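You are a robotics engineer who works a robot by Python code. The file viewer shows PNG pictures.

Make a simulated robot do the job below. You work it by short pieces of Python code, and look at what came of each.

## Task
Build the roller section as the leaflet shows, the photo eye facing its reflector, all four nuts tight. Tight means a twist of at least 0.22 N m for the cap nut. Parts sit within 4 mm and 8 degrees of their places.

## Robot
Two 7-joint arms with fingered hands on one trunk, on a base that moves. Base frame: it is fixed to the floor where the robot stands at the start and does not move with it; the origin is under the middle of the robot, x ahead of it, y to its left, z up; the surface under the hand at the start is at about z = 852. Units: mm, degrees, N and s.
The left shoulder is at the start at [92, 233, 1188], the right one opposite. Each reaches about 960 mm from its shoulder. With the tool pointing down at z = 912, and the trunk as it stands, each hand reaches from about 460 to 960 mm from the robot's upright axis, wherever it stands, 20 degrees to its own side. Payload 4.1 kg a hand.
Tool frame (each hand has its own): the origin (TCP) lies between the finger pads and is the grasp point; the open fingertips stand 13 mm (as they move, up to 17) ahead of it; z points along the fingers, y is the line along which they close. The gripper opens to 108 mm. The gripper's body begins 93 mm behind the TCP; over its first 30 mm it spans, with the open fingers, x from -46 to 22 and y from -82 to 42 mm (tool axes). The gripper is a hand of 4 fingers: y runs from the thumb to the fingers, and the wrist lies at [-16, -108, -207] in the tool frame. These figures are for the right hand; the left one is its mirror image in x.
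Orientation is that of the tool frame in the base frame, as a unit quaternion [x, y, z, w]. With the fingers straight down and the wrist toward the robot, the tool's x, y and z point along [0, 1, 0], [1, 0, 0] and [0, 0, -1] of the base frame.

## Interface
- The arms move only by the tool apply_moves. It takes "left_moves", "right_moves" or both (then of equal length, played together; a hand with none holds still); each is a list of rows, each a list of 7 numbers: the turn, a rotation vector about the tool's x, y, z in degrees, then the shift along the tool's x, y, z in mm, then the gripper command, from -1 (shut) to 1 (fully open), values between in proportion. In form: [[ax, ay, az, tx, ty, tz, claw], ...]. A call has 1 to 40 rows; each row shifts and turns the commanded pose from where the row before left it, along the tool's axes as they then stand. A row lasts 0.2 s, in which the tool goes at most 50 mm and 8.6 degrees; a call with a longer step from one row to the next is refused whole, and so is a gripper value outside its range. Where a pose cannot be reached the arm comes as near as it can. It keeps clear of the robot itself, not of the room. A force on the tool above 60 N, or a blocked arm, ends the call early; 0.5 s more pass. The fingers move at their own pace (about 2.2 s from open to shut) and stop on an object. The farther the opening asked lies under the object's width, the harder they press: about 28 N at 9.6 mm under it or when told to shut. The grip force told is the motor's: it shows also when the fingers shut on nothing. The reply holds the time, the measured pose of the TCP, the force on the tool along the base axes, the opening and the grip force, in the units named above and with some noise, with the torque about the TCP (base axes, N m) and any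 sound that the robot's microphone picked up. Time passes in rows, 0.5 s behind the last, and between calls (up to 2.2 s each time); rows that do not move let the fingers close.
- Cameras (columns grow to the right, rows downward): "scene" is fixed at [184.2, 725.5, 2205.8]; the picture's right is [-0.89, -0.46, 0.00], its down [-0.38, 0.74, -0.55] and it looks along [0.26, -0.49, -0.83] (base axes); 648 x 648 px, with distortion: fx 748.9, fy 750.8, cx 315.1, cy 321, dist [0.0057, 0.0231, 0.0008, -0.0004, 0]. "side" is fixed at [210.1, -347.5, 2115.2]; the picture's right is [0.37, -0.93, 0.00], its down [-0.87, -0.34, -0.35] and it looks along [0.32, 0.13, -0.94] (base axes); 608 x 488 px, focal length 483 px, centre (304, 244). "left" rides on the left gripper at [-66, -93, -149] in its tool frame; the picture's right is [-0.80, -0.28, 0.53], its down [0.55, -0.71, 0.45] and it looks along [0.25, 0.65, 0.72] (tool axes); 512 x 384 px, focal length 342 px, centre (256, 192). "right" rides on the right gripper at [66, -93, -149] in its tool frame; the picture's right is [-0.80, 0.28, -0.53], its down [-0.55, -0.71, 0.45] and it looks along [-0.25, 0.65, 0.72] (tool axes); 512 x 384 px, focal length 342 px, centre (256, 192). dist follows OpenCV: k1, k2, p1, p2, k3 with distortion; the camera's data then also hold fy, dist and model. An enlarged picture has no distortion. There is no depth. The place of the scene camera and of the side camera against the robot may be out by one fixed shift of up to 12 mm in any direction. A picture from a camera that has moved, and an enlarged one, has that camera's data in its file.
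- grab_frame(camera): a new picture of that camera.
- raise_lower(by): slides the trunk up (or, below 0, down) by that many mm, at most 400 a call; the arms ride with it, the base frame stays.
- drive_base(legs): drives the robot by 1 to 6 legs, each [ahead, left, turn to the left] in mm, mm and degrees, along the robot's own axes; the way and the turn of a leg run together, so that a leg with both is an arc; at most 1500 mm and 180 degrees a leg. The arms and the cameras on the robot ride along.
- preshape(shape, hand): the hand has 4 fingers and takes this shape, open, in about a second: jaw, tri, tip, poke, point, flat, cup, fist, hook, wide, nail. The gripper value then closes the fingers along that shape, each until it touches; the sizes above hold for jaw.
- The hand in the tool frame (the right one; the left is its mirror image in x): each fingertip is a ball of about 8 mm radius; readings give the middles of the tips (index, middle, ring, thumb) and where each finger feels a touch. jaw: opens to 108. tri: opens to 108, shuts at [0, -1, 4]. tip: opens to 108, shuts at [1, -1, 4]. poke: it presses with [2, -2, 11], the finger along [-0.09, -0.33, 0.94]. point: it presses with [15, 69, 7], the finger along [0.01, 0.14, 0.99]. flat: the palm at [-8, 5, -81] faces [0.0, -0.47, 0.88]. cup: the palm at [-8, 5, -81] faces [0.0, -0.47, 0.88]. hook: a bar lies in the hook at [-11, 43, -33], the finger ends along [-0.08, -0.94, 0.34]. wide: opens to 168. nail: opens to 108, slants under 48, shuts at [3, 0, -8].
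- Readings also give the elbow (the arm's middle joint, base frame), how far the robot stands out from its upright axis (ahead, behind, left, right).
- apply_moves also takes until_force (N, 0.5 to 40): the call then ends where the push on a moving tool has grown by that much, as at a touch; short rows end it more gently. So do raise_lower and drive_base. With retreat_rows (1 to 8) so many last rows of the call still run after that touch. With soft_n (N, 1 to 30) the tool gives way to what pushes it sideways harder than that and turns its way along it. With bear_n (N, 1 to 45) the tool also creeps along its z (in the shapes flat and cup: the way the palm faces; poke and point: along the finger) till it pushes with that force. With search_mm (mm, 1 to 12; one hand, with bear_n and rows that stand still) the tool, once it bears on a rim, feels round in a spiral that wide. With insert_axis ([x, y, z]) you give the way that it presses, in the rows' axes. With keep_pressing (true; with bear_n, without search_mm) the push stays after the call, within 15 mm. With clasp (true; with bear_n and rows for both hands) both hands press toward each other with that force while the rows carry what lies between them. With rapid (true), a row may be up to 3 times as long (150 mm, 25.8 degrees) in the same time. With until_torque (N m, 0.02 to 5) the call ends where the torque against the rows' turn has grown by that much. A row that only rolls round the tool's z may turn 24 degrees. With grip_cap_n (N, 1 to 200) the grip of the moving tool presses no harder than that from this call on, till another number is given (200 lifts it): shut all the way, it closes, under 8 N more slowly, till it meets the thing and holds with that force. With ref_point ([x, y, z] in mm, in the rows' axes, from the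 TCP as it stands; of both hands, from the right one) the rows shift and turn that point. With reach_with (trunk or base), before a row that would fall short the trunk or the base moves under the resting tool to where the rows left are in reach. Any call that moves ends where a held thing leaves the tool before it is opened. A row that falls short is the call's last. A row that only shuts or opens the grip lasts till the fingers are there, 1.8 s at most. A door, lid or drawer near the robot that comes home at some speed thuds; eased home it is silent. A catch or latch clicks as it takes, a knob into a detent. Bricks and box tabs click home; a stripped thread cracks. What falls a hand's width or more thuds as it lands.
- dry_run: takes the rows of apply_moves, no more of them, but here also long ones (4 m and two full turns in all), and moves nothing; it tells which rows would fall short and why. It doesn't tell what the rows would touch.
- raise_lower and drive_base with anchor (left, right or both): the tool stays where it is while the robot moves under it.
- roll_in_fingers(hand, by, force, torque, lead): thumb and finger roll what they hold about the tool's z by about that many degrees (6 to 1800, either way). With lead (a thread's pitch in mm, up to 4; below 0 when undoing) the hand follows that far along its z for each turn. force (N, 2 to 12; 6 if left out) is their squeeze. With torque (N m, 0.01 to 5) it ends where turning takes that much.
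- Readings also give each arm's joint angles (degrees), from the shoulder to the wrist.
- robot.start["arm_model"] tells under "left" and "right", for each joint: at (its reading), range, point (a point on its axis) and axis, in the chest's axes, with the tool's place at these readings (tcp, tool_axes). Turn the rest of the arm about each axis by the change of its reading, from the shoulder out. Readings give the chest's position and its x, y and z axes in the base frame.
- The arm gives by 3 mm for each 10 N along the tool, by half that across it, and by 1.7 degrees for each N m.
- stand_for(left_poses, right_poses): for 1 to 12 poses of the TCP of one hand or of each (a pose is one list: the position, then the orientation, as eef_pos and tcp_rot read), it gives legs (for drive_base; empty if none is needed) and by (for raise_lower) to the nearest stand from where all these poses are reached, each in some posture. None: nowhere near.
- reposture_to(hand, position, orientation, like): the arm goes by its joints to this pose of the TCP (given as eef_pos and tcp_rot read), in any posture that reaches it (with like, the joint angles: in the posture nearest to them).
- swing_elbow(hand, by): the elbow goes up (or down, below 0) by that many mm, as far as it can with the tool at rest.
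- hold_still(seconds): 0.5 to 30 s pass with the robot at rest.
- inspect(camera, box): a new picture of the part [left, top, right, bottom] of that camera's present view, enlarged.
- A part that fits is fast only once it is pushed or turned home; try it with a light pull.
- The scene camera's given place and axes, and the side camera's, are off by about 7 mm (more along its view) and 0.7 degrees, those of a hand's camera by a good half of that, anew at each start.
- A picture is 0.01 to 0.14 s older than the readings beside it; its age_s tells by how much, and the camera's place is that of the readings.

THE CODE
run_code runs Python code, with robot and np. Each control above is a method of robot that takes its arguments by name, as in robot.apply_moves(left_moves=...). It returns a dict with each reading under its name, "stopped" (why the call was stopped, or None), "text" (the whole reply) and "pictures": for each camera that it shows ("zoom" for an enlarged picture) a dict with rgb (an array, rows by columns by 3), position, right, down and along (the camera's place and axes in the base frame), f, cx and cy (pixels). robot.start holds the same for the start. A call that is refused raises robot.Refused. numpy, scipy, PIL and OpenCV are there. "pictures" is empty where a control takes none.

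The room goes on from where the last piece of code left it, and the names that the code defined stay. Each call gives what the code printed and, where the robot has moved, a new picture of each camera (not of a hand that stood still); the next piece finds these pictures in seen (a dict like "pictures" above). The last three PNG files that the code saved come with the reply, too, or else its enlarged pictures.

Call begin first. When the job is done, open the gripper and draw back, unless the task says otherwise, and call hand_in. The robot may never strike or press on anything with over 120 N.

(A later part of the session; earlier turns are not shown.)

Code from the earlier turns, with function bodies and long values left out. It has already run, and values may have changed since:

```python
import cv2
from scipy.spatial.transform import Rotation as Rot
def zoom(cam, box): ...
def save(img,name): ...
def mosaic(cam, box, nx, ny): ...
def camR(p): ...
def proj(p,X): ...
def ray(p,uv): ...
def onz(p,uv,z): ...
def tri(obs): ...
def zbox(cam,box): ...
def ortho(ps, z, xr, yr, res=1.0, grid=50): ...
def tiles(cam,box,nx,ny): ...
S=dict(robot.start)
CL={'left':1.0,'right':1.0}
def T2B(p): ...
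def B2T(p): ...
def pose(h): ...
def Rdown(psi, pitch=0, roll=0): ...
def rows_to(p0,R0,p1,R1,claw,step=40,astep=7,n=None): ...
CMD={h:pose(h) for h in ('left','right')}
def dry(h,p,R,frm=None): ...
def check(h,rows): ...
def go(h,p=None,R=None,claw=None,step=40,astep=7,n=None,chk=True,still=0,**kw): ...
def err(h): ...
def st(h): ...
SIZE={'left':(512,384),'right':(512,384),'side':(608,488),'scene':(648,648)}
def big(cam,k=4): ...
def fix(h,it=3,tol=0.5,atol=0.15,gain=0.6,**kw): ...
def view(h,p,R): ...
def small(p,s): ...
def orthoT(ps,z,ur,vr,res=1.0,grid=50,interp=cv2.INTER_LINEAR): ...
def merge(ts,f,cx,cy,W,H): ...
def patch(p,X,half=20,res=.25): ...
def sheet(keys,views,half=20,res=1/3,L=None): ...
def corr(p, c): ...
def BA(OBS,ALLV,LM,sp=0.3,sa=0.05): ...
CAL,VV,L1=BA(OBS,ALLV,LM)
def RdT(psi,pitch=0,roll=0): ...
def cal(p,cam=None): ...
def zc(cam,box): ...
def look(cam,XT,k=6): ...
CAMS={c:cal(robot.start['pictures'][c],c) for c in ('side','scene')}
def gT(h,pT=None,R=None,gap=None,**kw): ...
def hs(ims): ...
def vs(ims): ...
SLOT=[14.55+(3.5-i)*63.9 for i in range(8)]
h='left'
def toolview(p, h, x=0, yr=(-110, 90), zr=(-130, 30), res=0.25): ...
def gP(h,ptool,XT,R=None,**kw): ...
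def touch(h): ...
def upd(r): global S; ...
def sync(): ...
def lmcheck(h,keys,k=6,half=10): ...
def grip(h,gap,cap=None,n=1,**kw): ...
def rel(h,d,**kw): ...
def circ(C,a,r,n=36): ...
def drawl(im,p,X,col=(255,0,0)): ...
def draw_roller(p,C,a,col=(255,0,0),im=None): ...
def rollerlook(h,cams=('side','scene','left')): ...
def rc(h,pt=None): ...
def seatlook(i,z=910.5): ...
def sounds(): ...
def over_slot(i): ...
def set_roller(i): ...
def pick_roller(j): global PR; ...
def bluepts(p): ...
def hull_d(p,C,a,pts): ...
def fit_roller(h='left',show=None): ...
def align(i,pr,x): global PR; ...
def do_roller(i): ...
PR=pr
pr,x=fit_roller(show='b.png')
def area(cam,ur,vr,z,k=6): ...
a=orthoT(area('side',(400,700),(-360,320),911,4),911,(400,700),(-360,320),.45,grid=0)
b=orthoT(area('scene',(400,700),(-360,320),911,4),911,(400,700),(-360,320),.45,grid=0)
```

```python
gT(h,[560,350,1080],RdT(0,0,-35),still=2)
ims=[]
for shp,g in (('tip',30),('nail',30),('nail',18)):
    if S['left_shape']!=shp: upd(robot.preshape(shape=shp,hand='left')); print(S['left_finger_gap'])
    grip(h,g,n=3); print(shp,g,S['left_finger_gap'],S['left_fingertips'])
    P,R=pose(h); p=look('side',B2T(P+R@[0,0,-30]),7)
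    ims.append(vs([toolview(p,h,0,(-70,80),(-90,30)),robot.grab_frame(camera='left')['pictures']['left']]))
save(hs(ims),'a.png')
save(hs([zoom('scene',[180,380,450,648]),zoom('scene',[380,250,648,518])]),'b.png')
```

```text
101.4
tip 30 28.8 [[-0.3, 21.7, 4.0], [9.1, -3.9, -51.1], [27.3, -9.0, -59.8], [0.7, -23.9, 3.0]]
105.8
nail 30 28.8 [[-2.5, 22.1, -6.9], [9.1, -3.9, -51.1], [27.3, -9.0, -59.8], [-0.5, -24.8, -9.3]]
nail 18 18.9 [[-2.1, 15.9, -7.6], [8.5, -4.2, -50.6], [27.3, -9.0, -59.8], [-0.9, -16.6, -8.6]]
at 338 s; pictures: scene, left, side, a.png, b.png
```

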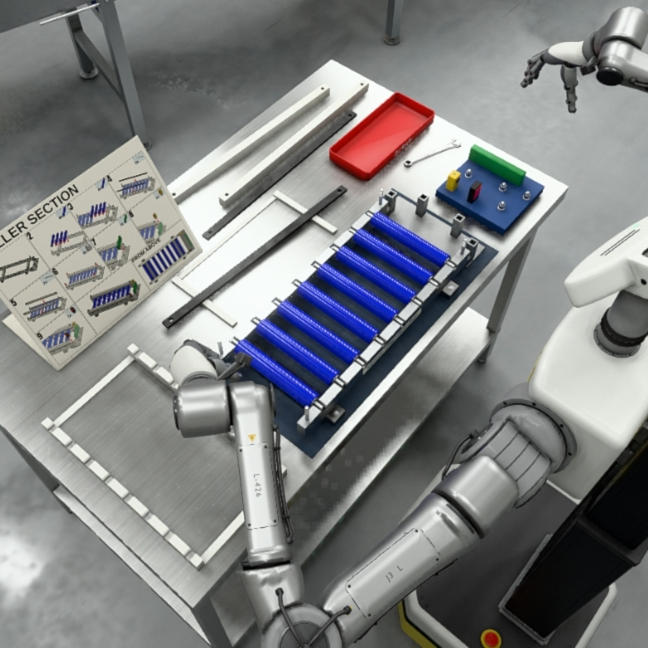

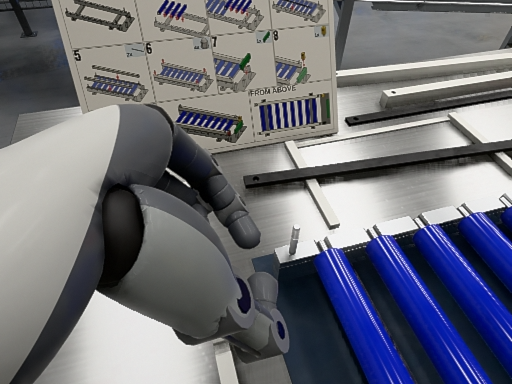

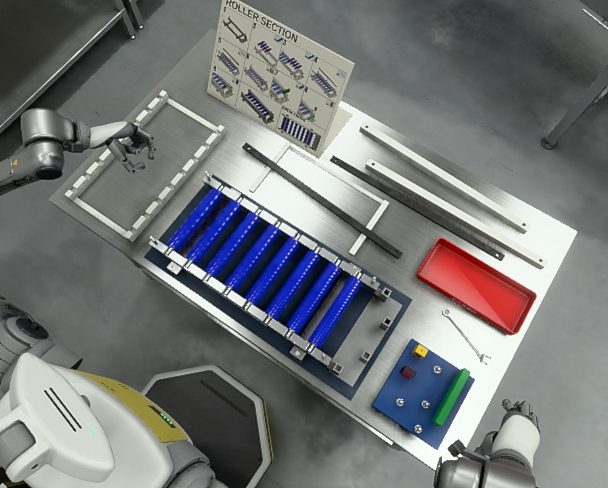

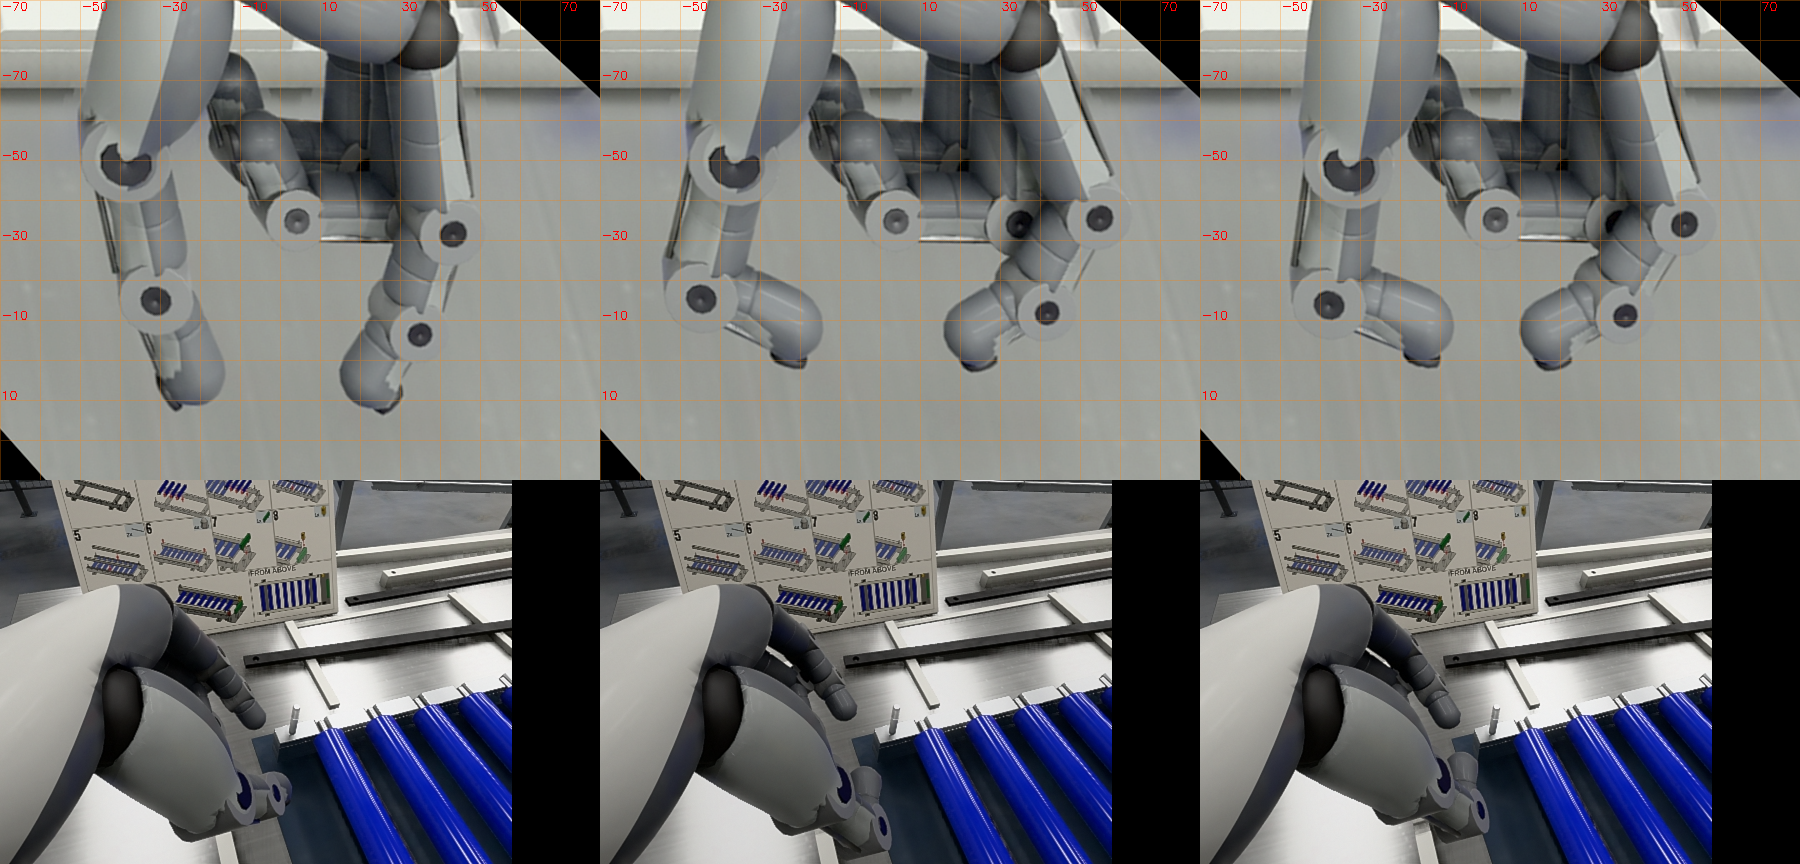

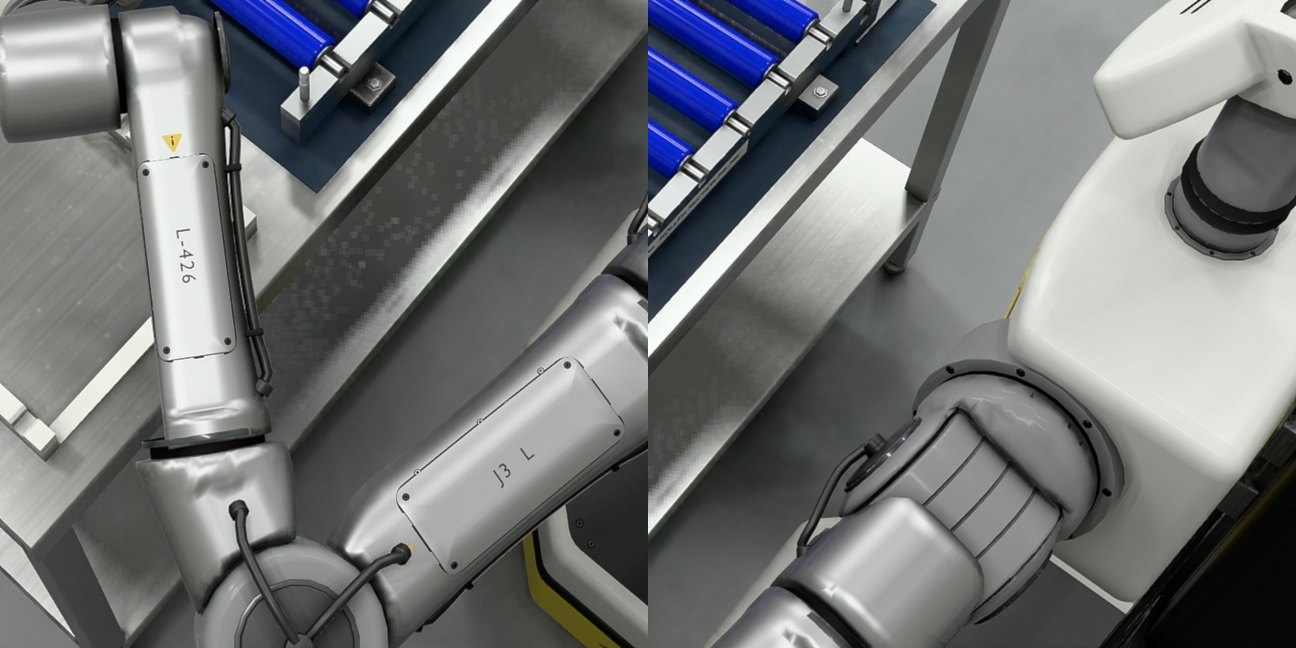

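```python
pz=zc('scene',[380,250,648,518])
foot=onz(pz,(893-648,268),0); print('foot',B2T(foot))
o,d=ray(pz,(925-648,200)); o2,d2=ray(pz,(660-648,520))
for z in (150,200,250): print(z,B2T(o+d*(z-o[2])/d[2]),B2T(o2+d2*(z-o2[2])/d2[2]))
print('table edge',B2T(onz(pz,(800-648,170),852)))
print('base',B2T([*S['robot x, y, heading'][:2],0]),S['robot x, y, heading'],S['stands out'])
def PQ(pT,R): return [*map(float,T2B(pT)),*map(float,Rot.from_matrix(R).as_quat())]
def stand(l=(),r=()):
    kw={}
    if l: kw['left_poses']=[PQ(*a) for a in l]
    if r: kw['right_poses']=[PQ(*a) for a in r]
    return robot.stand_for(**kw)['text']
R0=RdT(0)
print('far rail',stand([([657,206,925],R0),([657,206,1000],R0)],[([657,-177,925],R0),([657,-177,1000],R0)]))
print('near rail',stand([([432,206,925],R0),([432,206,1000],R0)],[([432,-177,925],R0),([432,-177,1000],R0)]))
print('A',stand([([816,200,872],R0)],[([787,-183,872],R0)]))
print('B',stand([([937,-35,858],R0)],[([937,-418,858],R0)]))
print('C',stand([([976,-134,872],R0)],[([976,-517,872],R0)]))
print('D',stand([([1070,-53,872],R0)],[([1050,-436,872],R0)]))
print('D1',stand([],[([1060,-244,872],R0)]))
```

```text
foot [ 419.18 -609.45    0.  ]
150 [ 417.02 -634.35  150.  ] [411.81 -38.65 150.  ]
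200 [ 407.13 -600.72  200.  ] [402.06 -19.51 200.  ]
250 [ 397.25 -567.08  250.  ] [392.3   -0.36 250.  ]
table edge [ 381.27 -117.06  852.  ]
base [-2.25 -2.26  0.  ] [-2.7, -1.7, -13.1] [616.0, 289.0, 692.0, 689.0]
far rail legs: []
by: 0.0
near rail legs: []
by: 0.0
A legs: [[75.0, 0.0, 0.0]]
by: 0.0
B legs: None
by: None
C legs: None
by: None
D legs: None
by: None
D1 legs: [[75.0, -150.0, 0.0], [0.0, 0.0, 60.0]]
by: -100.0
at 338 s; pictures: scene, side, 861_zoom.png
```

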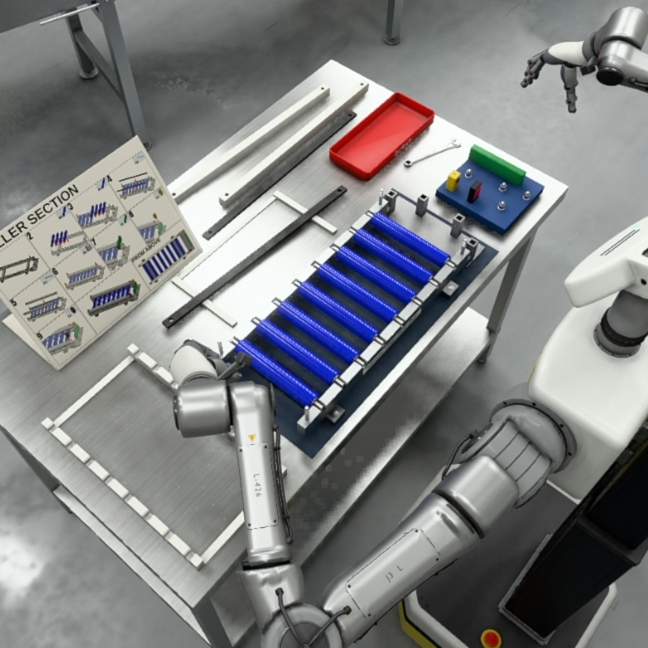

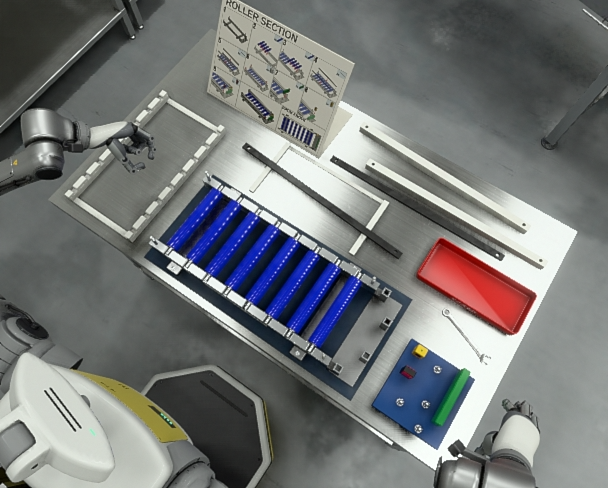

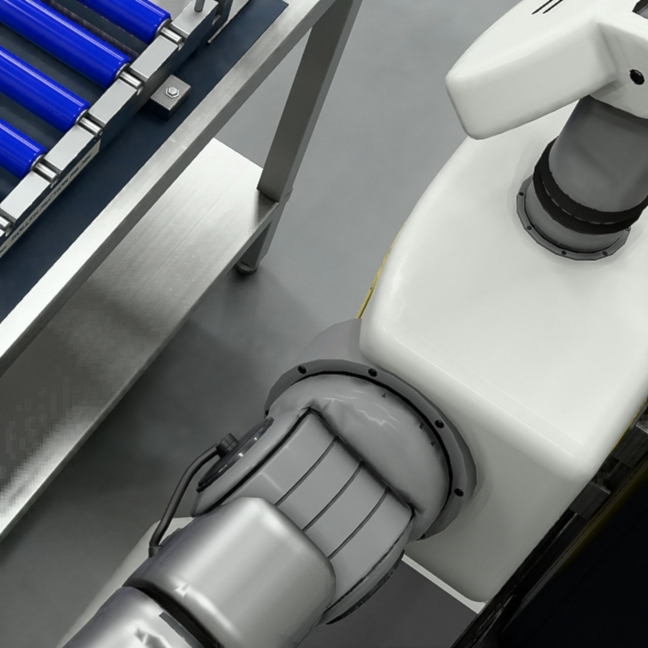

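```python
def go2(pL=None,RL=None,pR=None,RR=None,gaps=None,step=40,astep=7,n=None,still=0,chk=True,**kw):
    tg={'left':(pL,RL),'right':(pR,RR)}; T={}
    for k in tg:
        p,R=tg[k]; T[k]=(CMD[k][0] if p is None else T2B(p), CMD[k][1] if R is None else R)
    if gaps is not None:
        for k,g in zip(('left','right'),gaps): CL[k]=float(np.clip(g/54-1,-1,1))
    if n is None: n=max(len(rows_to(*CMD[k],*T[k],CL[k],step,astep)) for k in T)
    rows={k:rows_to(*CMD[k],*T[k],CL[k],n=n)+[[0,0,0,0,0,0,CL[k]]]*still for k in T}
    for i in range(0,n+still,40):
        a={k+'_moves':rows[k][i:i+40] for k in T}
        if chk:
            r=robot.dry_run(**a)
            if 'every row is in reach' not in r['text']: raise RuntimeError('dry run: '+r['text'])
        r=upd(robot.apply_moves(**a,**kw))
        if r['stopped']: break
    if r['stopped'] or kw.get('bear_n'):
        if r['stopped']: print('STOPPED:',r['stopped'])
        sync()
    else:
        for k in T: CMD[k]=(np.array(T[k][0],float),T[k][1].copy())
    return r
def rel2(dL,dR=None,**kw):
    dR=dL if dR is None else dR
    return go2(B2T(CMD['left'][0])+dL,None,B2T(CMD['right'][0])+dR,None,**kw)
def fix2(it=3,tol=.6,atol=.3,gain=.6):
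    for i in range(it):
        if all(np.linalg.norm(err(k)[0])<tol and np.linalg.norm(err(k)[1])<atol for k in CMD): break
        a={}
        for k in CMD:
            p,R=pose(k); p1,R1=CMD[k]; rv=Rot.from_matrix(R.T@R1).as_rotvec()*gain
            a[k+'_moves']=rows_to(p,R,p+(p1-p)*gain,R@Rot.from_rotvec(rv).as_matrix(),CL[k],n=1)+[[0,0,0,0,0,0,CL[k]]]
        r=upd(robot.apply_moves(**a))
        if r['stopped']: print('STOPPED',r['stopped']); break
def st2(): st('left'); st('right')
def shape(h,s):
    upd(robot.preshape(shape=s,hand=h)); CL[h]=1.0
shape('left','tip'); shape('right','tip')
def bar_grasp(H1,H2,inb=134):
    H1=np.array(H1,float); H2=np.array(H2,float); d=H1-H2; d[2]=0; d/=np.linalg.norm(d)
    psi=np.degrees(np.arctan2(-d[0],d[1])); return H1-inb*d,H2+inb*d,RdT(psi)
gl,gr,Rg=bar_grasp(B2T(L1['A1']),B2T(L1['A2'])); print(gl,gr)
gT('right',[620,-350,1080],RdT(0),gap=34)
go2([700,150,1020],Rg,[700,-130,1020],Rg,gaps=(34,34))
go2(gl+[0,0,45],Rg,gr+[0,0,45],Rg,still=2); fix2(); st2()
for k in CMD: print(S[k+'_fingertips'],S[k+'_joint angles'])
```

```text
[811.24 135.6  871.66] [ 791.86 -119.28  871.98]
Traceback (most recent call last):
  File "code40", line 44, in <module>
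    go2([700,150,1020],Rg,[700,-130,1020],Rg,gaps=(34,34))
    ~~~^^^^^^^^^^^^^^^^^^^^^^^^^^^^^^^^^^^^^^^^^^^^^^^^^^^
  File "code40", line 14, in go2
    if 'every row is in reach' not in r['text']: raise RuntimeError('dry run: '+r['text'])
                                                 ^^^^^^^^^^^^^^^^^^^^^^^^^^^^^^^^^^^^^^^^^
RuntimeError: dry run: right hand would fall short: row 4, 5, 6, 7 (row 4: joint 1, 2 at its end (1 is at the shoulder); short by 23.0 mm and 0.0 degrees; another posture of the arm reaches the last pose; with reach_with the robot looks for a place from which the rows are in reach)
left fingertips at the last pose, as now bent (base frame): [[772.0, -27.0, 1016.0], [714.0, 2.0, 1071.0], [715.0, 19.0, 1080.0], [658.0, 15.0, 1018.0]]
right fingertips at the last pose, as now bent (base frame): [[677.0, -290.0, 1013.0], [647.0, -292.0, 1069.0], [638.0, -307.0, 1078.0], [629.0, -279.0, 1015.0]]
at 343 s; pictures: scene, right, left, side
```

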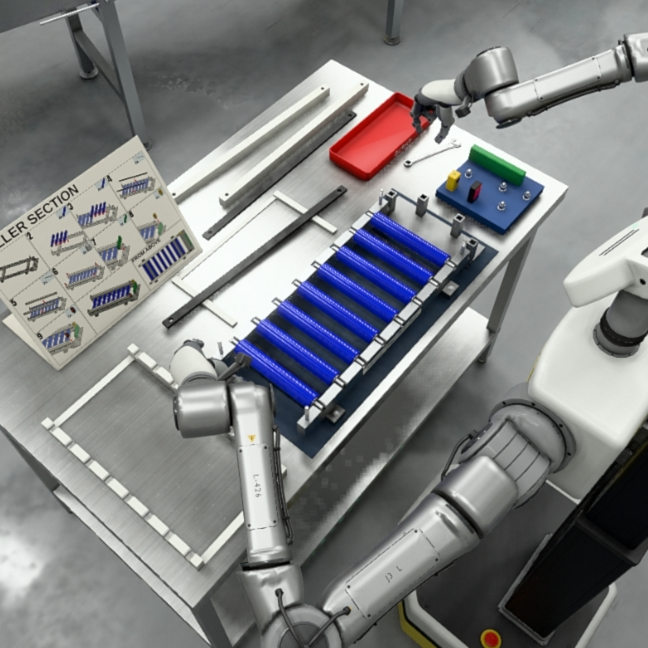

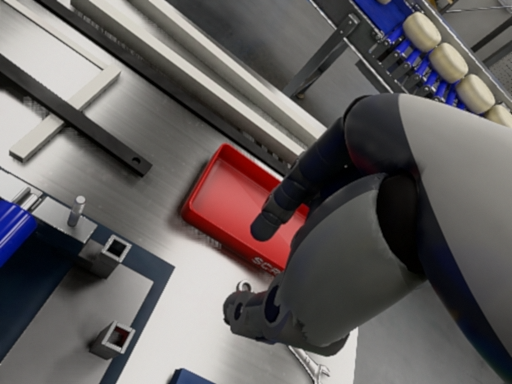

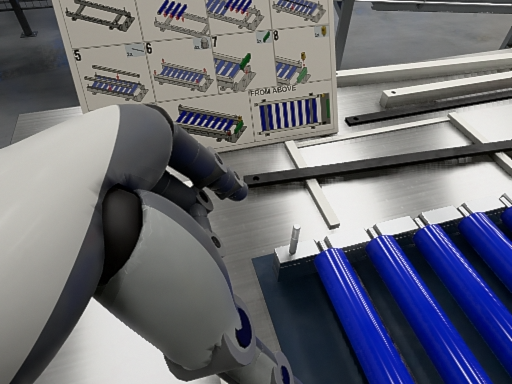

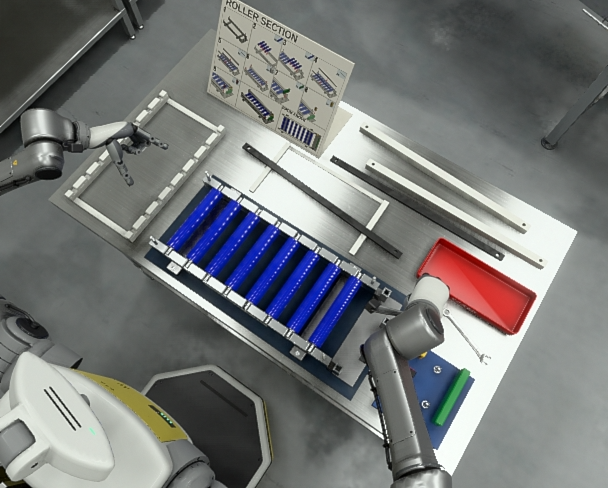

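```python
print(S['right_joint angles'],S['left_joint angles'])
gT('right',[620,-380,1150],RdT(0))
def repost(h,pT,R,like=None):
    kw={'like':like} if like else {}
    r=upd(robot.reposture_to(hand=h,position=[*map(float,T2B(pT))],orientation=[*map(float,Rot.from_matrix(R).as_quat())],**kw))
    CMD[h]=(T2B(pT),R.copy()); print(r['stopped'],S[h+'_joint angles'],B2T(S[h+'_elbow'])); st(h)
repost('right',[650,-330,1150],RdT(0),[60,65,-40,110,75,-85,50])
go2([700,150,1020],Rg,[700,-130,1020],Rg,gaps=(34,34))
go2(gl+[0,0,45],Rg,gr+[0,0,45],Rg,still=2); fix2(); st2()
for k in CMD: print(S[k+'_fingertips'],S[k+'_joint angles'])
```

```text
[-46.7, 135.6, 43.0, 117.1, 79.5, -39.8, 65.2] [14.6, 82.7, 3.4, 125.2, 91.2, -58.9, 53.5]
None [66.0, 72.7, -36.0, 114.8, 71.3, -90.1, 52.5] [ 307.61 -545.72 1200.9 ]
right T [ 649.84 -329.4  1150.9 ] err [-0.16  0.6   0.9 ] [ 0.16  0.02 -0.21] F [ 0.7  -0.35 -0.7 ] M [-0.02  0.01  0.  ] gap 31.7 grip 0.0
left T [810.41 133.98 914.8 ] err [-0.82 -1.63 -1.86] [0.14 0.34 0.22] F [-0.66 -0.25 -0.1 ] M [-0.02 -0.    0.  ] gap 35.2 grip 0.0
right T [ 790.72 -120.29  915.1 ] err [-1.14 -1.01 -1.88] [-0.2   0.47  0.38] F [-0.58  0.28 -0.2 ] M [-0.01  0.04  0.01] gap 31.7 grip 0.0
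[[-0.1, 24.4, 3.9], [9.3, -4.4, -51.0], [27.2, -8.2, -59.8], [1.4, -25.4, 2.6]] [64.8, 35.9, -56.1, 81.8, 43.1, -72.0, 52.7]
[[0.2, 23.9, 5.2], [-9.6, -3.6, -50.6], [-26.2, -7.8, -60.8], [-1.9, -25.3, 2.7]] [66.7, 35.2, -60.8, 85.4, 40.7, -77.2, 65.8]
at 353 s; pictures: scene, right, left, side
```

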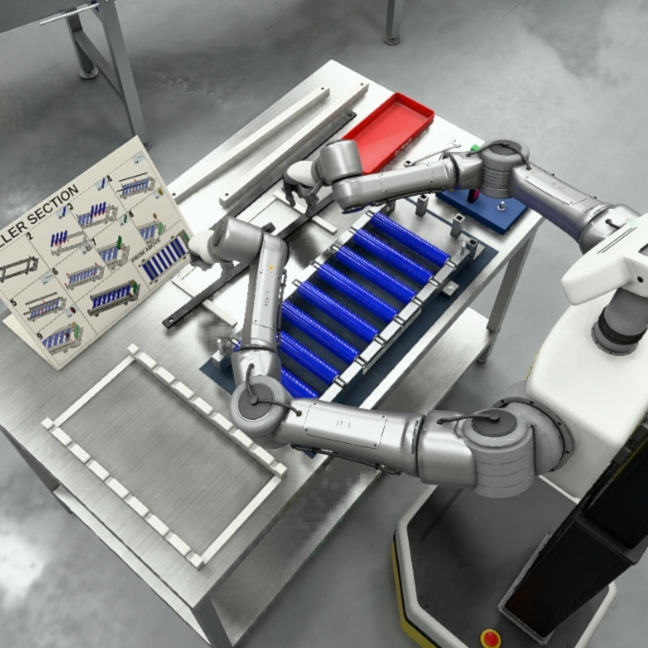

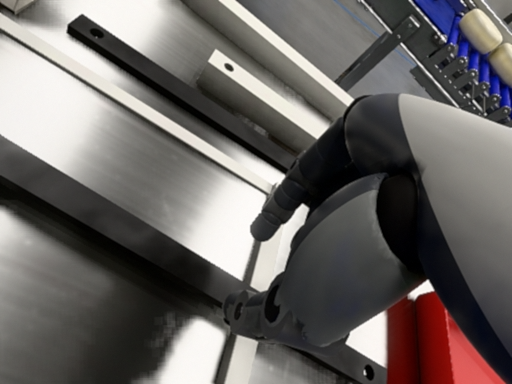

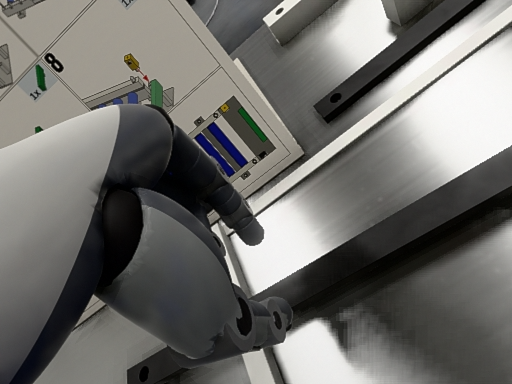

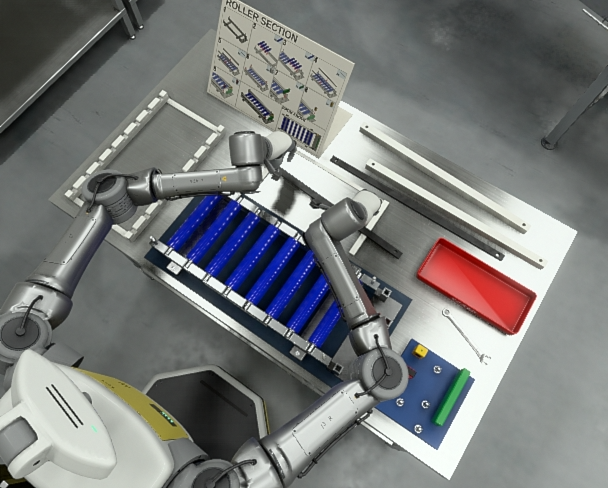

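```python
r=go2(gl+[0.7,0,0],Rg,gr+[0.7,0,0],Rg,step=5,until_force=4); st2()
fix2(2,gain=.5); st2(); print(touch('left'),touch('right'))
a=lmcheck('left',['A1','B1']); b=lmcheck('right',['A2','B1','C1'])
save(vs([hs([a,b]),hs([look('left',gl,3),look('right',gr,3)])]),'a.png')
```

```text
left T [811.75 137.56 872.  ] err [-0.19  1.96  0.34] [0.06 0.25 0.22] F [-0.1  -0.02 -0.1 ] M [-0.02 -0.    0.  ] gap 35.2 grip 0.1
right T [ 792.68 -119.43  871.  ] err [ 0.12 -0.15 -0.98] [-0.2   0.47  0.38] F [ 0.01 -0.51 -0.3 ] M [ 0.02  0.03 -0.02] gap 31.7 grip 0.0
left T [811.37 135.63 870.9 ] err [-0.57  0.03 -0.76] [ 0.01 -0.16 -0.2 ] F [-0.03  1.02  0.2 ] M [0.   0.   0.03] gap 35.2 grip 0.0
right T [ 792.62 -120.06  871.9 ] err [ 0.06 -0.78 -0.08] [ 0.07  0.09 -0.2 ] F [0.39 0.09 0.8 ] M [ 0.02  0.02 -0.01] gap 31.7 grip 0.1
None None
at 357 s; pictures: scene, right, left, side, a.png
```

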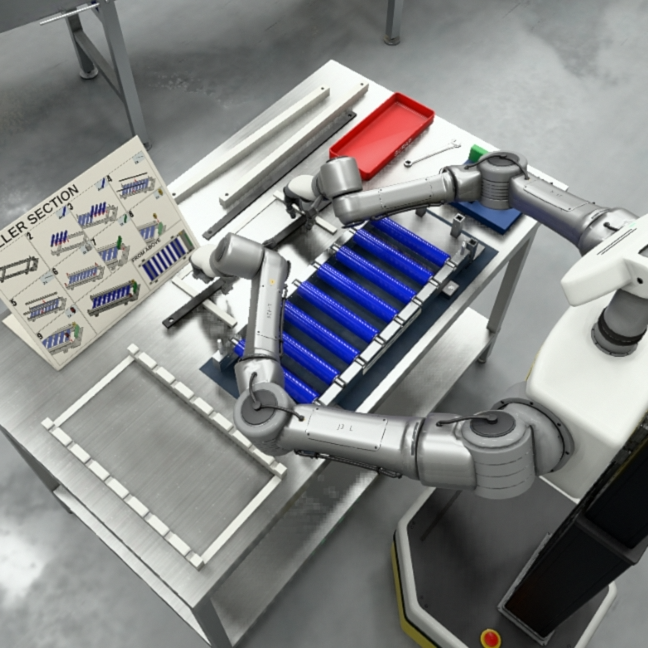

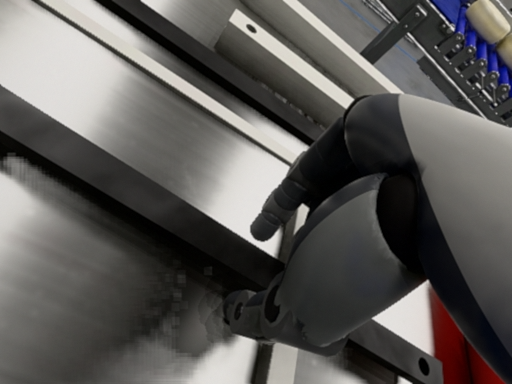

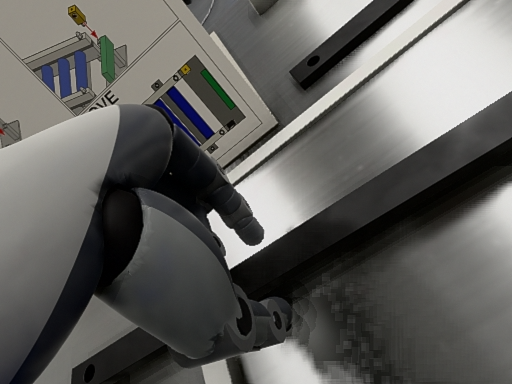

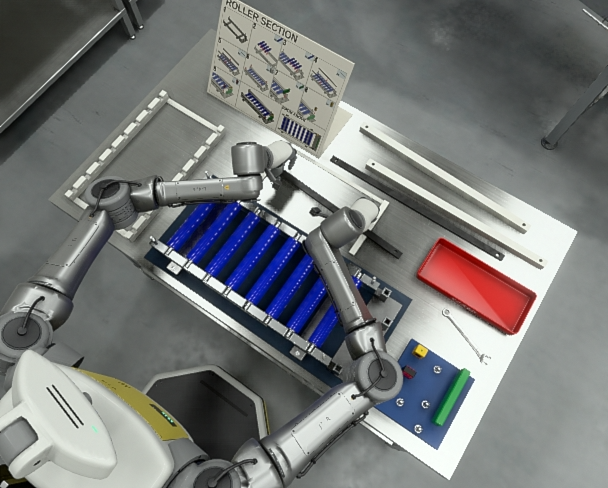

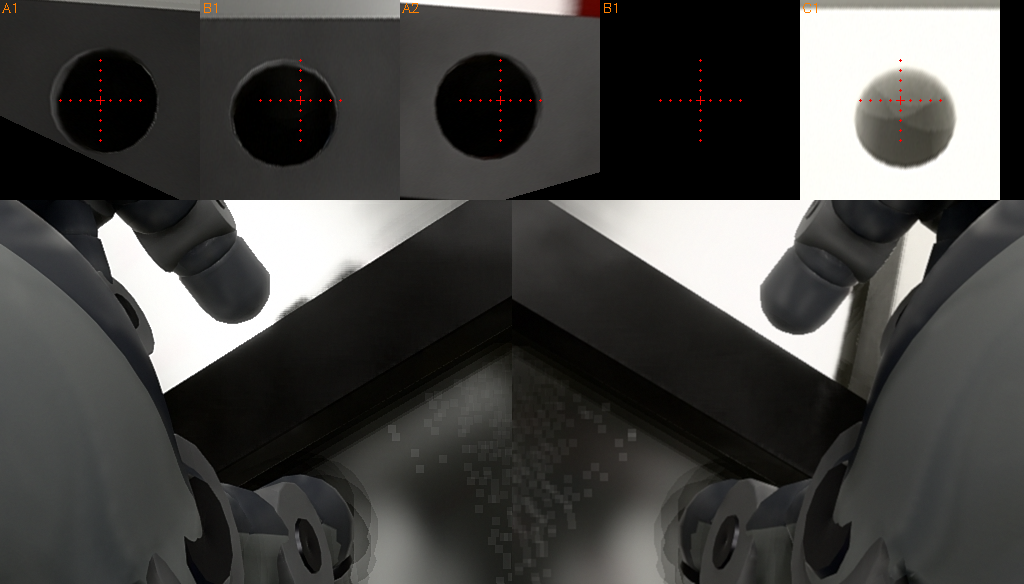

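```python
def grip2(g,cap=None,n=1,**kw):
    for k in CL: CL[k]=float(np.clip(g/54-1,-1,1))
    if cap: kw['grip_cap_n']=cap
    r=upd(robot.apply_moves(left_moves=[[0,0,0,0,0,0,CL['left']]]*n,right_moves=[[0,0,0,0,0,0,CL['right']]]*n,**kw))
    if r['stopped']: print('STOPPED',r['stopped'])
def hands():
    for k in CMD:
        st(k); t=S[k+'_fingertips']; print('   tips',t[0],t[3],'touch',touch(k),'meanF',S.get(k+'_mean force'))
grip2(8,cap=10,n=3); hands()
rel2([0,0,12],step=4,still=3); hands()
save(vs([hs([look('left',gl,3),look('right',gr,3)])]),'a.png')
```

```text
left T [811.42 135.85 870.9 ] err [-0.52  0.25 -0.76] [ 0.01 -0.16 -0.2 ] F [ 0.13  0.34 -0.3 ] M [ 0.01 -0.02  0.  ] gap 15.4 grip 10.2
   tips [-0.9, 13.8, 4.4] [-0.4, -17.0, 2.4] touch [[-0.7, 9.0, 3.7], None, None, [-0.1, -11.6, 2.4]] meanF [0.1, 0.43, -0.02]
right T [ 791.99 -121.33  871.3 ] err [-0.57 -2.05 -0.68] [-0.09  0.07 -0.2 ] F [-0.9  -1.44 -0.3 ] M [-0.02  0.05 -0.01] gap 15.2 grip 10.5
   tips [0.5, 15.5, 4.2] [0.1, -16.0, 3.1] touch [[0.0, 10.3, 3.7], None, None, [-0.2, -9.7, 3.1]] meanF [-0.02, -0.4, 0.16]
left T [811.7 135.5 883. ] err [-0.23 -0.1  -0.66] [ 0.01 -0.16 -0.2 ] F [ 0.21  2.2  -0.7 ] M [-0.01 -0.03  0.03] gap 15.3 grip 9.5
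   tips [-0.9, 13.8, 4.4] [-0.4, -17.0, 2.4] touch [[-1.1, 9.0, 3.8], None, None, [-0.2, -11.0, 2.7]] meanF [0.56, 2.28, -0.88]
right T [ 793.62 -119.93  884.5 ] err [ 1.06 -0.65  0.52] [-0.09  0.07 -0.2 ] F [-0.6  -1.88 -0.6 ] M [-0.03 -0.03  0.01] gap 14.5 grip 10.5
   tips [0.9, 14.2, 4.3] [0.1, -16.0, 3.1] touch [[0.4, 9.3, 4.5], None, None, [-0.2, -10.0, 2.3]] meanF [-0.49, -1.85, -0.66]
at 361 s; pictures: scene, right, left, side, a.png
```

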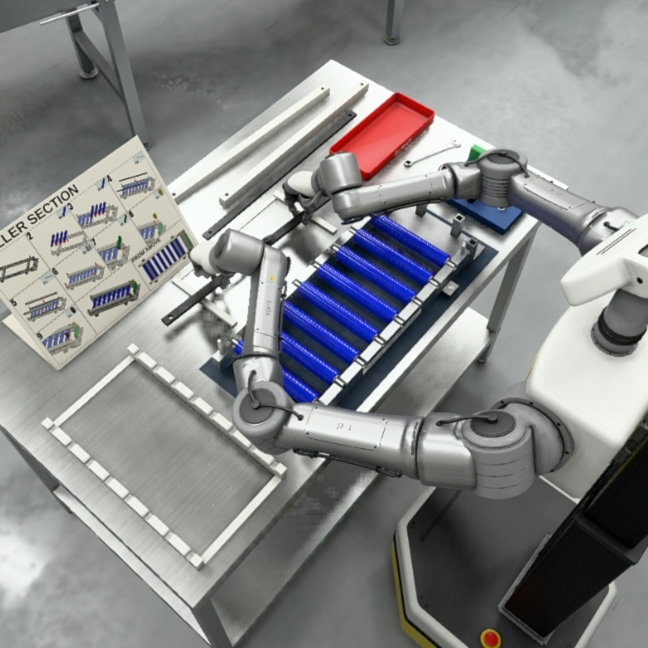

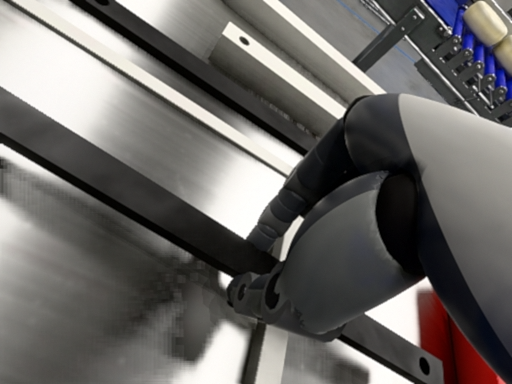

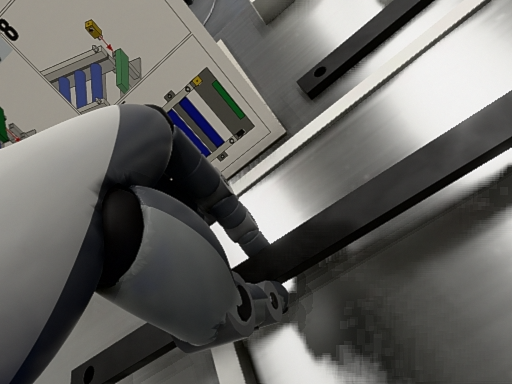

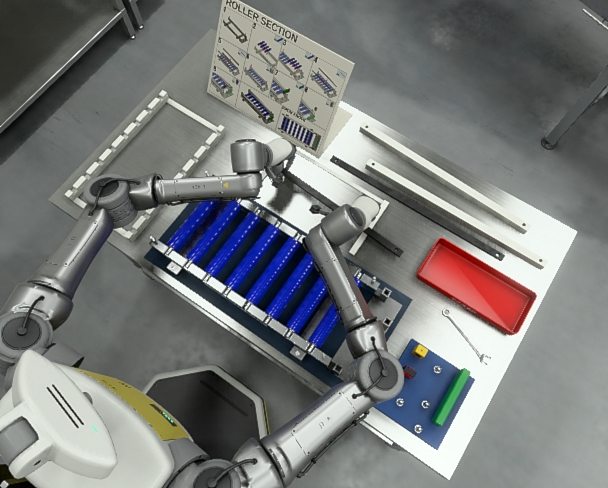

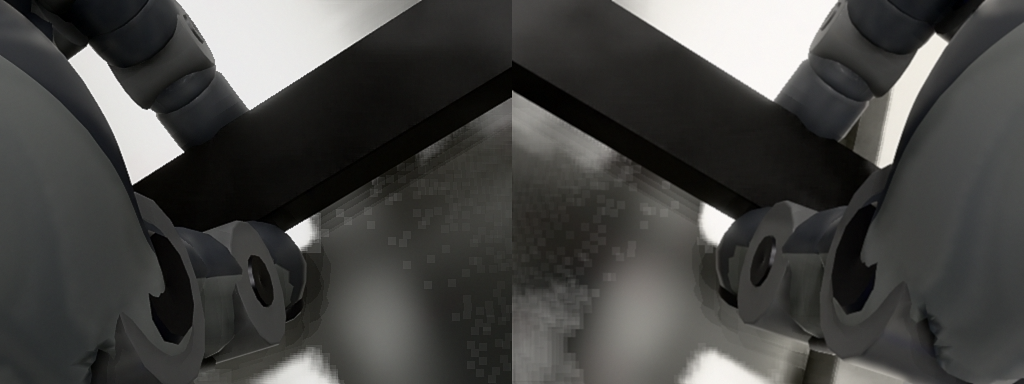

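```python
HT={}   # holes in the tool frames
for k,key in (('left','A1'),('right','A2')):
    pass
HT['left']=np.array([134,-0.7,-0.3]); HT['right']=np.array([-134,0,-0.3])
ST={'F':{'left':np.array([657.3,276.38,963.7]),'right':np.array([657.3,-247.25,963.7])},'N':{'left':np.array([432.0,276.38,963.7]),'right':np.array([432.0,-247.25,963.7])}}
def carry(side,z,**kw):
    s=ST[side]; gl,gr,Rg=bar_grasp(s['left'],s['right']); gl[2]=z; gr[2]=z
    return go2(gl+[.7,0,0],Rg,gr+[.3,0,0],Rg,**kw)
rel2([0,0,115],step=15); carry('F',1000,step=15); carry('F',979,step=7,still=3); hands()
def holeviews(side,cams=('hand','side','scene'),half=22):
    rows=[]; out={}
    for k in ('left','right'):
        P,R=pose(k); X=P+R@HT[k]; row=[]
        for c in cams:
            cam=k if c=='hand' else c
            p=look(cam,B2T(X),5 if c=='hand' else 14); out[k,c]=p
            q=dict(p); q['rgb']=(255*(p['rgb']/255.)**.6).astype(np.uint8)
            drawl(q['rgb'],p,circ(T2B(ST[side][k]),np.array([0,0,1.]),3.3),(0,255,0))
            im=patch(q,X,half,.11); c0=im.shape[0]//2
            cv2.circle(im,(c0,c0),int(5.2/.11),(255,0,0),1,cv2.LINE_AA); cv2.putText(im,k+' '+c,(2,12),0,.45,(255,128,0),1)
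            row.append(im)
        rows.append(hs(row))
    return vs(rows),out
im,HV=holeviews('F'); save(im,'a.png')
```

```text
left T [657.42 142.74 978.8 ] err [-0.58  0.36 -0.2 ] [ 0.16  0.02 -0.21] F [ 0.12  3.52 -1.4 ] M [-0.    0.01  0.01] gap 15.8 grip 9.4
   tips [-0.9, 13.8, 4.4] [-0.4, -17.0, 2.4] touch [[-0.9, 8.6, 3.8], None, None, [-0.7, -11.2, 2.9]] meanF [0.87, 2.85, -0.65]
right T [ 657.84 -114.22  979.7 ] err [ 0.24 -0.97  0.7 ] [-0.39 -0.13 -0.21] F [ 0.26 -3.84 -0.2 ] M [-0.02 -0.   -0.04] gap 14.7 grip 10.6
   tips [1.5, 14.4, 4.9] [0.1, -16.0, 3.1] touch [[0.3, 10.1, 3.9], None, None, [0.6, -10.5, 3.0]] meanF [-0.89, -2.84, -0.53]
at 368 s; pictures: scene, right, left, side, a.png
```

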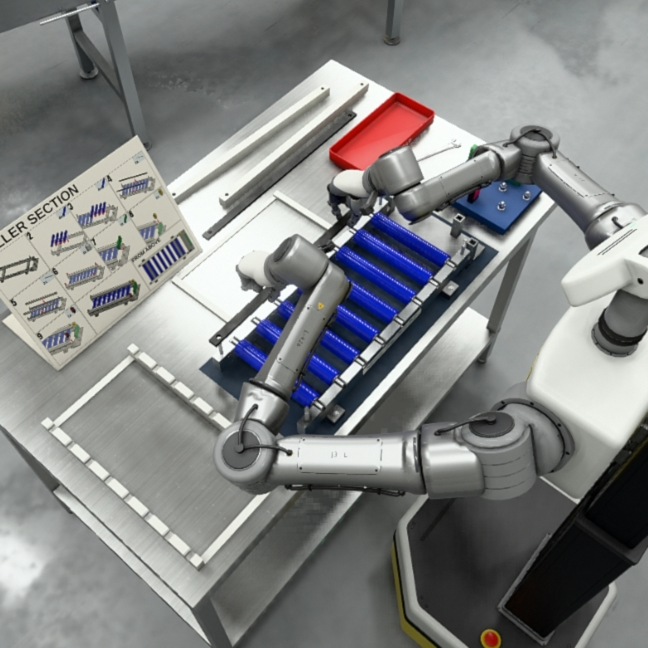

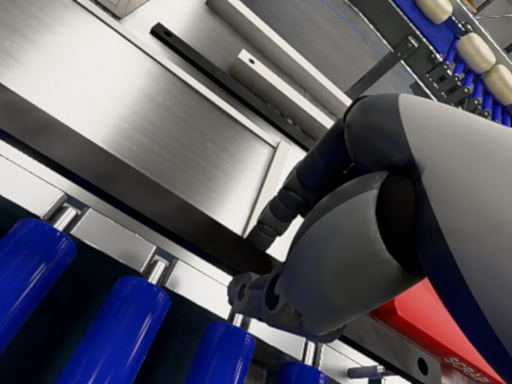

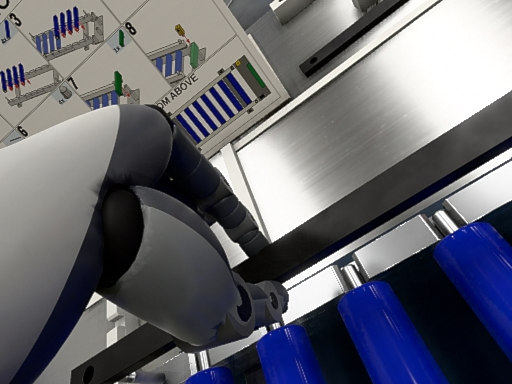

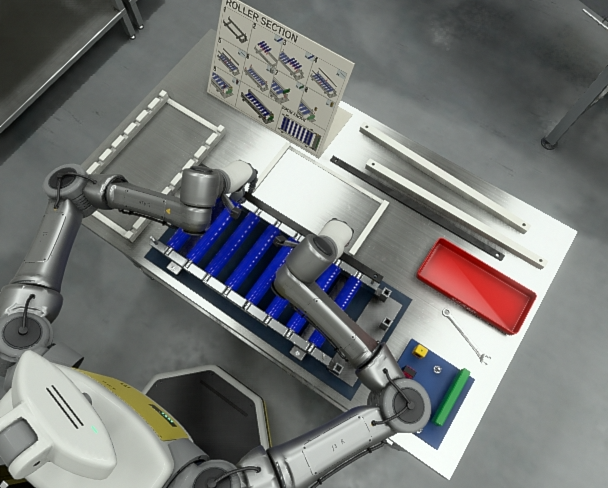

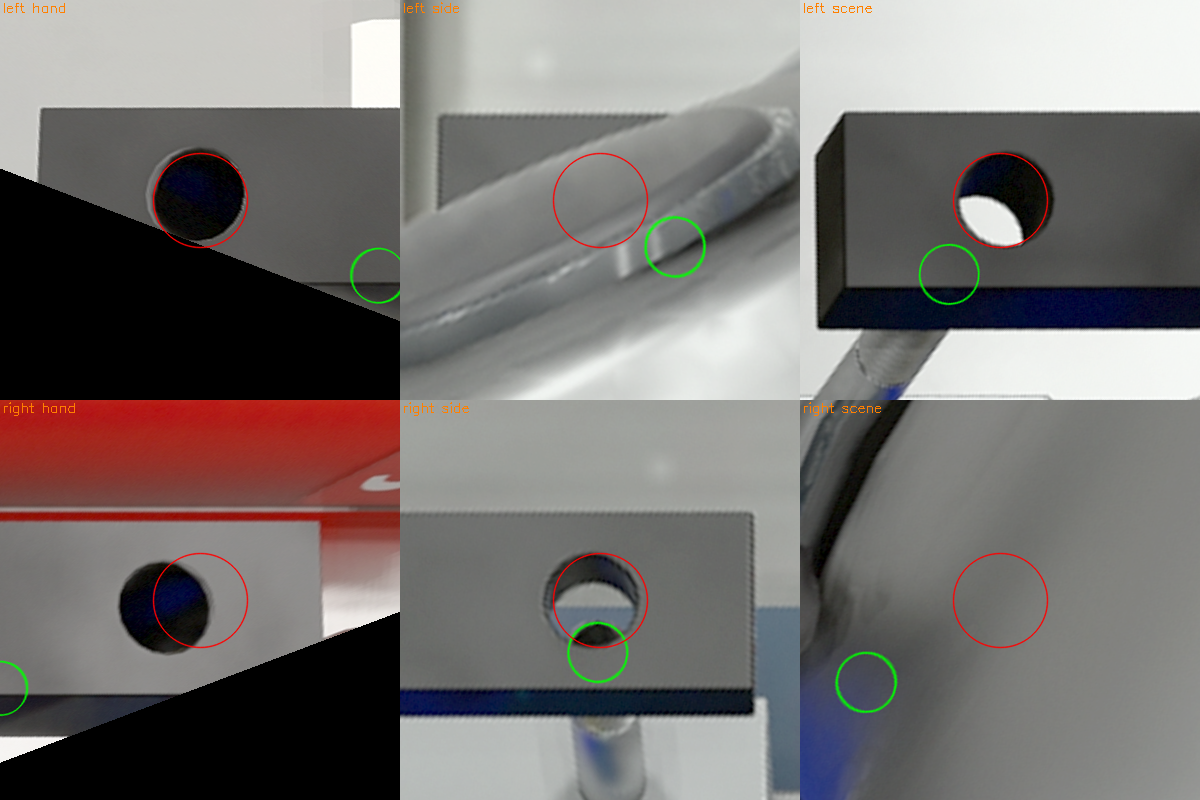

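```python
from scipy import ndimage as ndi
def findcirc(p,X,r,search=7,res=.1,dark=True):
    half=r+search+2; im=patch(p,X,half,res); g=cv2.GaussianBlur(np.log(im.astype(np.float32).mean(2)+8),(0,0),2.5)
    valid=cv2.erode((im.sum(2)>0).astype(np.uint8),np.ones((15,15),np.uint8))|(cv2.blur(im.sum(2).astype(np.float32),(61,61))>30)*0
    gx=cv2.Sobel(g,cv2.CV_32F,1,0,ksize=3)/8; gy=cv2.Sobel(g,cv2.CV_32F,0,1,ksize=3)/8
    n=im.shape[0]; c=n/2; t=np.linspace(0,2*np.pi,72,endpoint=False); ct,st_=np.cos(t),np.sin(t)
    def score(cx,cy,rr):
        x=(cx[...,None]+rr*ct).astype(np.float32); y=(cy[...,None]+rr*st_).astype(np.float32); sh=x.shape
        x=x.reshape(-1,72); y=y.reshape(-1,72)
        a=cv2.remap(gx,x,y,cv2.INTER_LINEAR)*ct+cv2.remap(gy,x,y,cv2.INTER_LINEAR)*st_
        return np.sqrt(np.minimum(np.abs(a),.05)).mean(-1).reshape(sh[:-1])
    o=np.arange(-search/res,search/res+1,1.); cx,cy=np.meshgrid(c+o,c+o); s=score(cx,cy,r/res)
    i=np.unravel_index(s.argmax(),s.shape); x,y=cx[i],cy[i]
    T=B2T(X)+np.array([-(y-c)*res,-(x-c)*res,0])
    vis=(255*(im/255.)**.6).astype(np.uint8); cv2.circle(vis,(int(x),int(y)),int(r/res),(255,0,0),1,cv2.LINE_AA)
    return T,float(s.max()),vis
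def measure_holes(side,r=5.2,use={'left':('hand','scene'),'right':('hand','side')},name='a.png',quiet=False):
    out={}; ims=[]
    for k in ('left','right'):
        P,R=pose(k); X=P+R@HT[k]; obs=[]
        for c in use[k]:
            cam=k if c=='hand' else c
            p=look(cam,B2T(X),5 if c=='hand' else 14); T,s,vis=findcirc(p,X,r); ims.append(vis)
            obs.append((p,proj(p,T2B(T)))); 
            if not quiet: print(k,c,T-ST[side][k],round(s,3))
        if len(obs)>1: Y,e=tri(obs)
        else: Y,e=T2B(T),None
        out[k]=B2T(Y); print(k,'hole - stud',out[k]-ST[side][k],e,'in tool',R.T@(Y-P))
    print('spacing',np.linalg.norm(out['left']-out['right']).round(2))
    save(hs(ims),name); return out
HM=measure_holes('F')
```

```text
left hand [ 0.42  0.56 15.78] 0.221
left scene [ 0.42 -0.34 15.78] 0.224
left hole - stud [ 0.12 -0.14 16.3 ] [0.01, 0.01] in tool [133.51  -0.49  -0.82]
right hand [-0.46  3.14 17.22] 0.224
right side [-0.36  0.04 17.22] 0.214
right hole - stud [ 0.65  0.18 14.98] [0.25, 0.25] in tool [-132.84    0.6     1.94]
spacing 523.32
at 368 s; pictures: a.png
```

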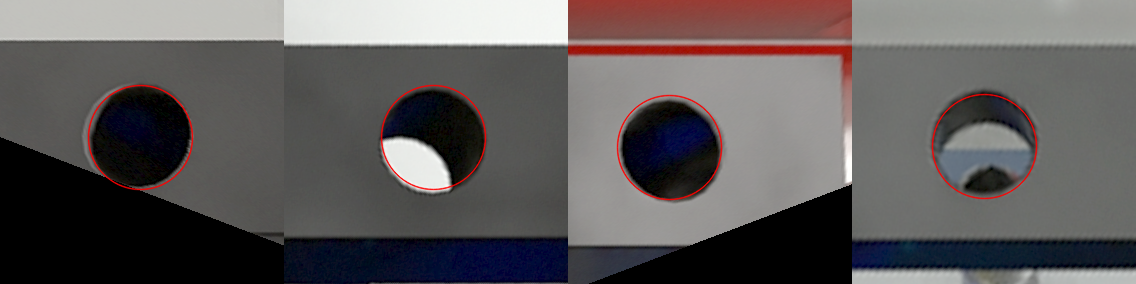

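```python
def upHT(HM):
    for k in HM:
        P,R=pose(k); HT[k]=R.T@(T2B(HM[k])-P)
def holes_to(side,HM,dz,gain=1.0,**kw):
    # move both hands so that the holes' tops stand dz above the stud tips
    e={k:(ST[side][k]+[0,0,dz])-HM[k] for k in HM}; f=134/523.6
    dl=e['left']*(1-f)+e['right']*f; dr=e['right']*(1-f)+e['left']*f
    dl[1]=dr[1]=(e['left'][1]+e['right'][1])/2; dl[:2]*=gain; dr[:2]*=gain
    return rel2(dl,dr,**kw)
upHT(HM); holes_to('F',HM,10.5,step=2,still=2); HM=measure_holes('F',quiet=True); upHT(HM)
```

```text
left hole - stud [ 0.66 -0.01 10.33] [0.55, 0.55] in tool [134.13  -1.4   -1.45]
right hole - stud [-1.11 -0.09 10.97] [0.2, 0.2] in tool [-132.92    0.13    1.14]
spacing 523.71
at 370 s; pictures: scene, right, left, side, a.png
```

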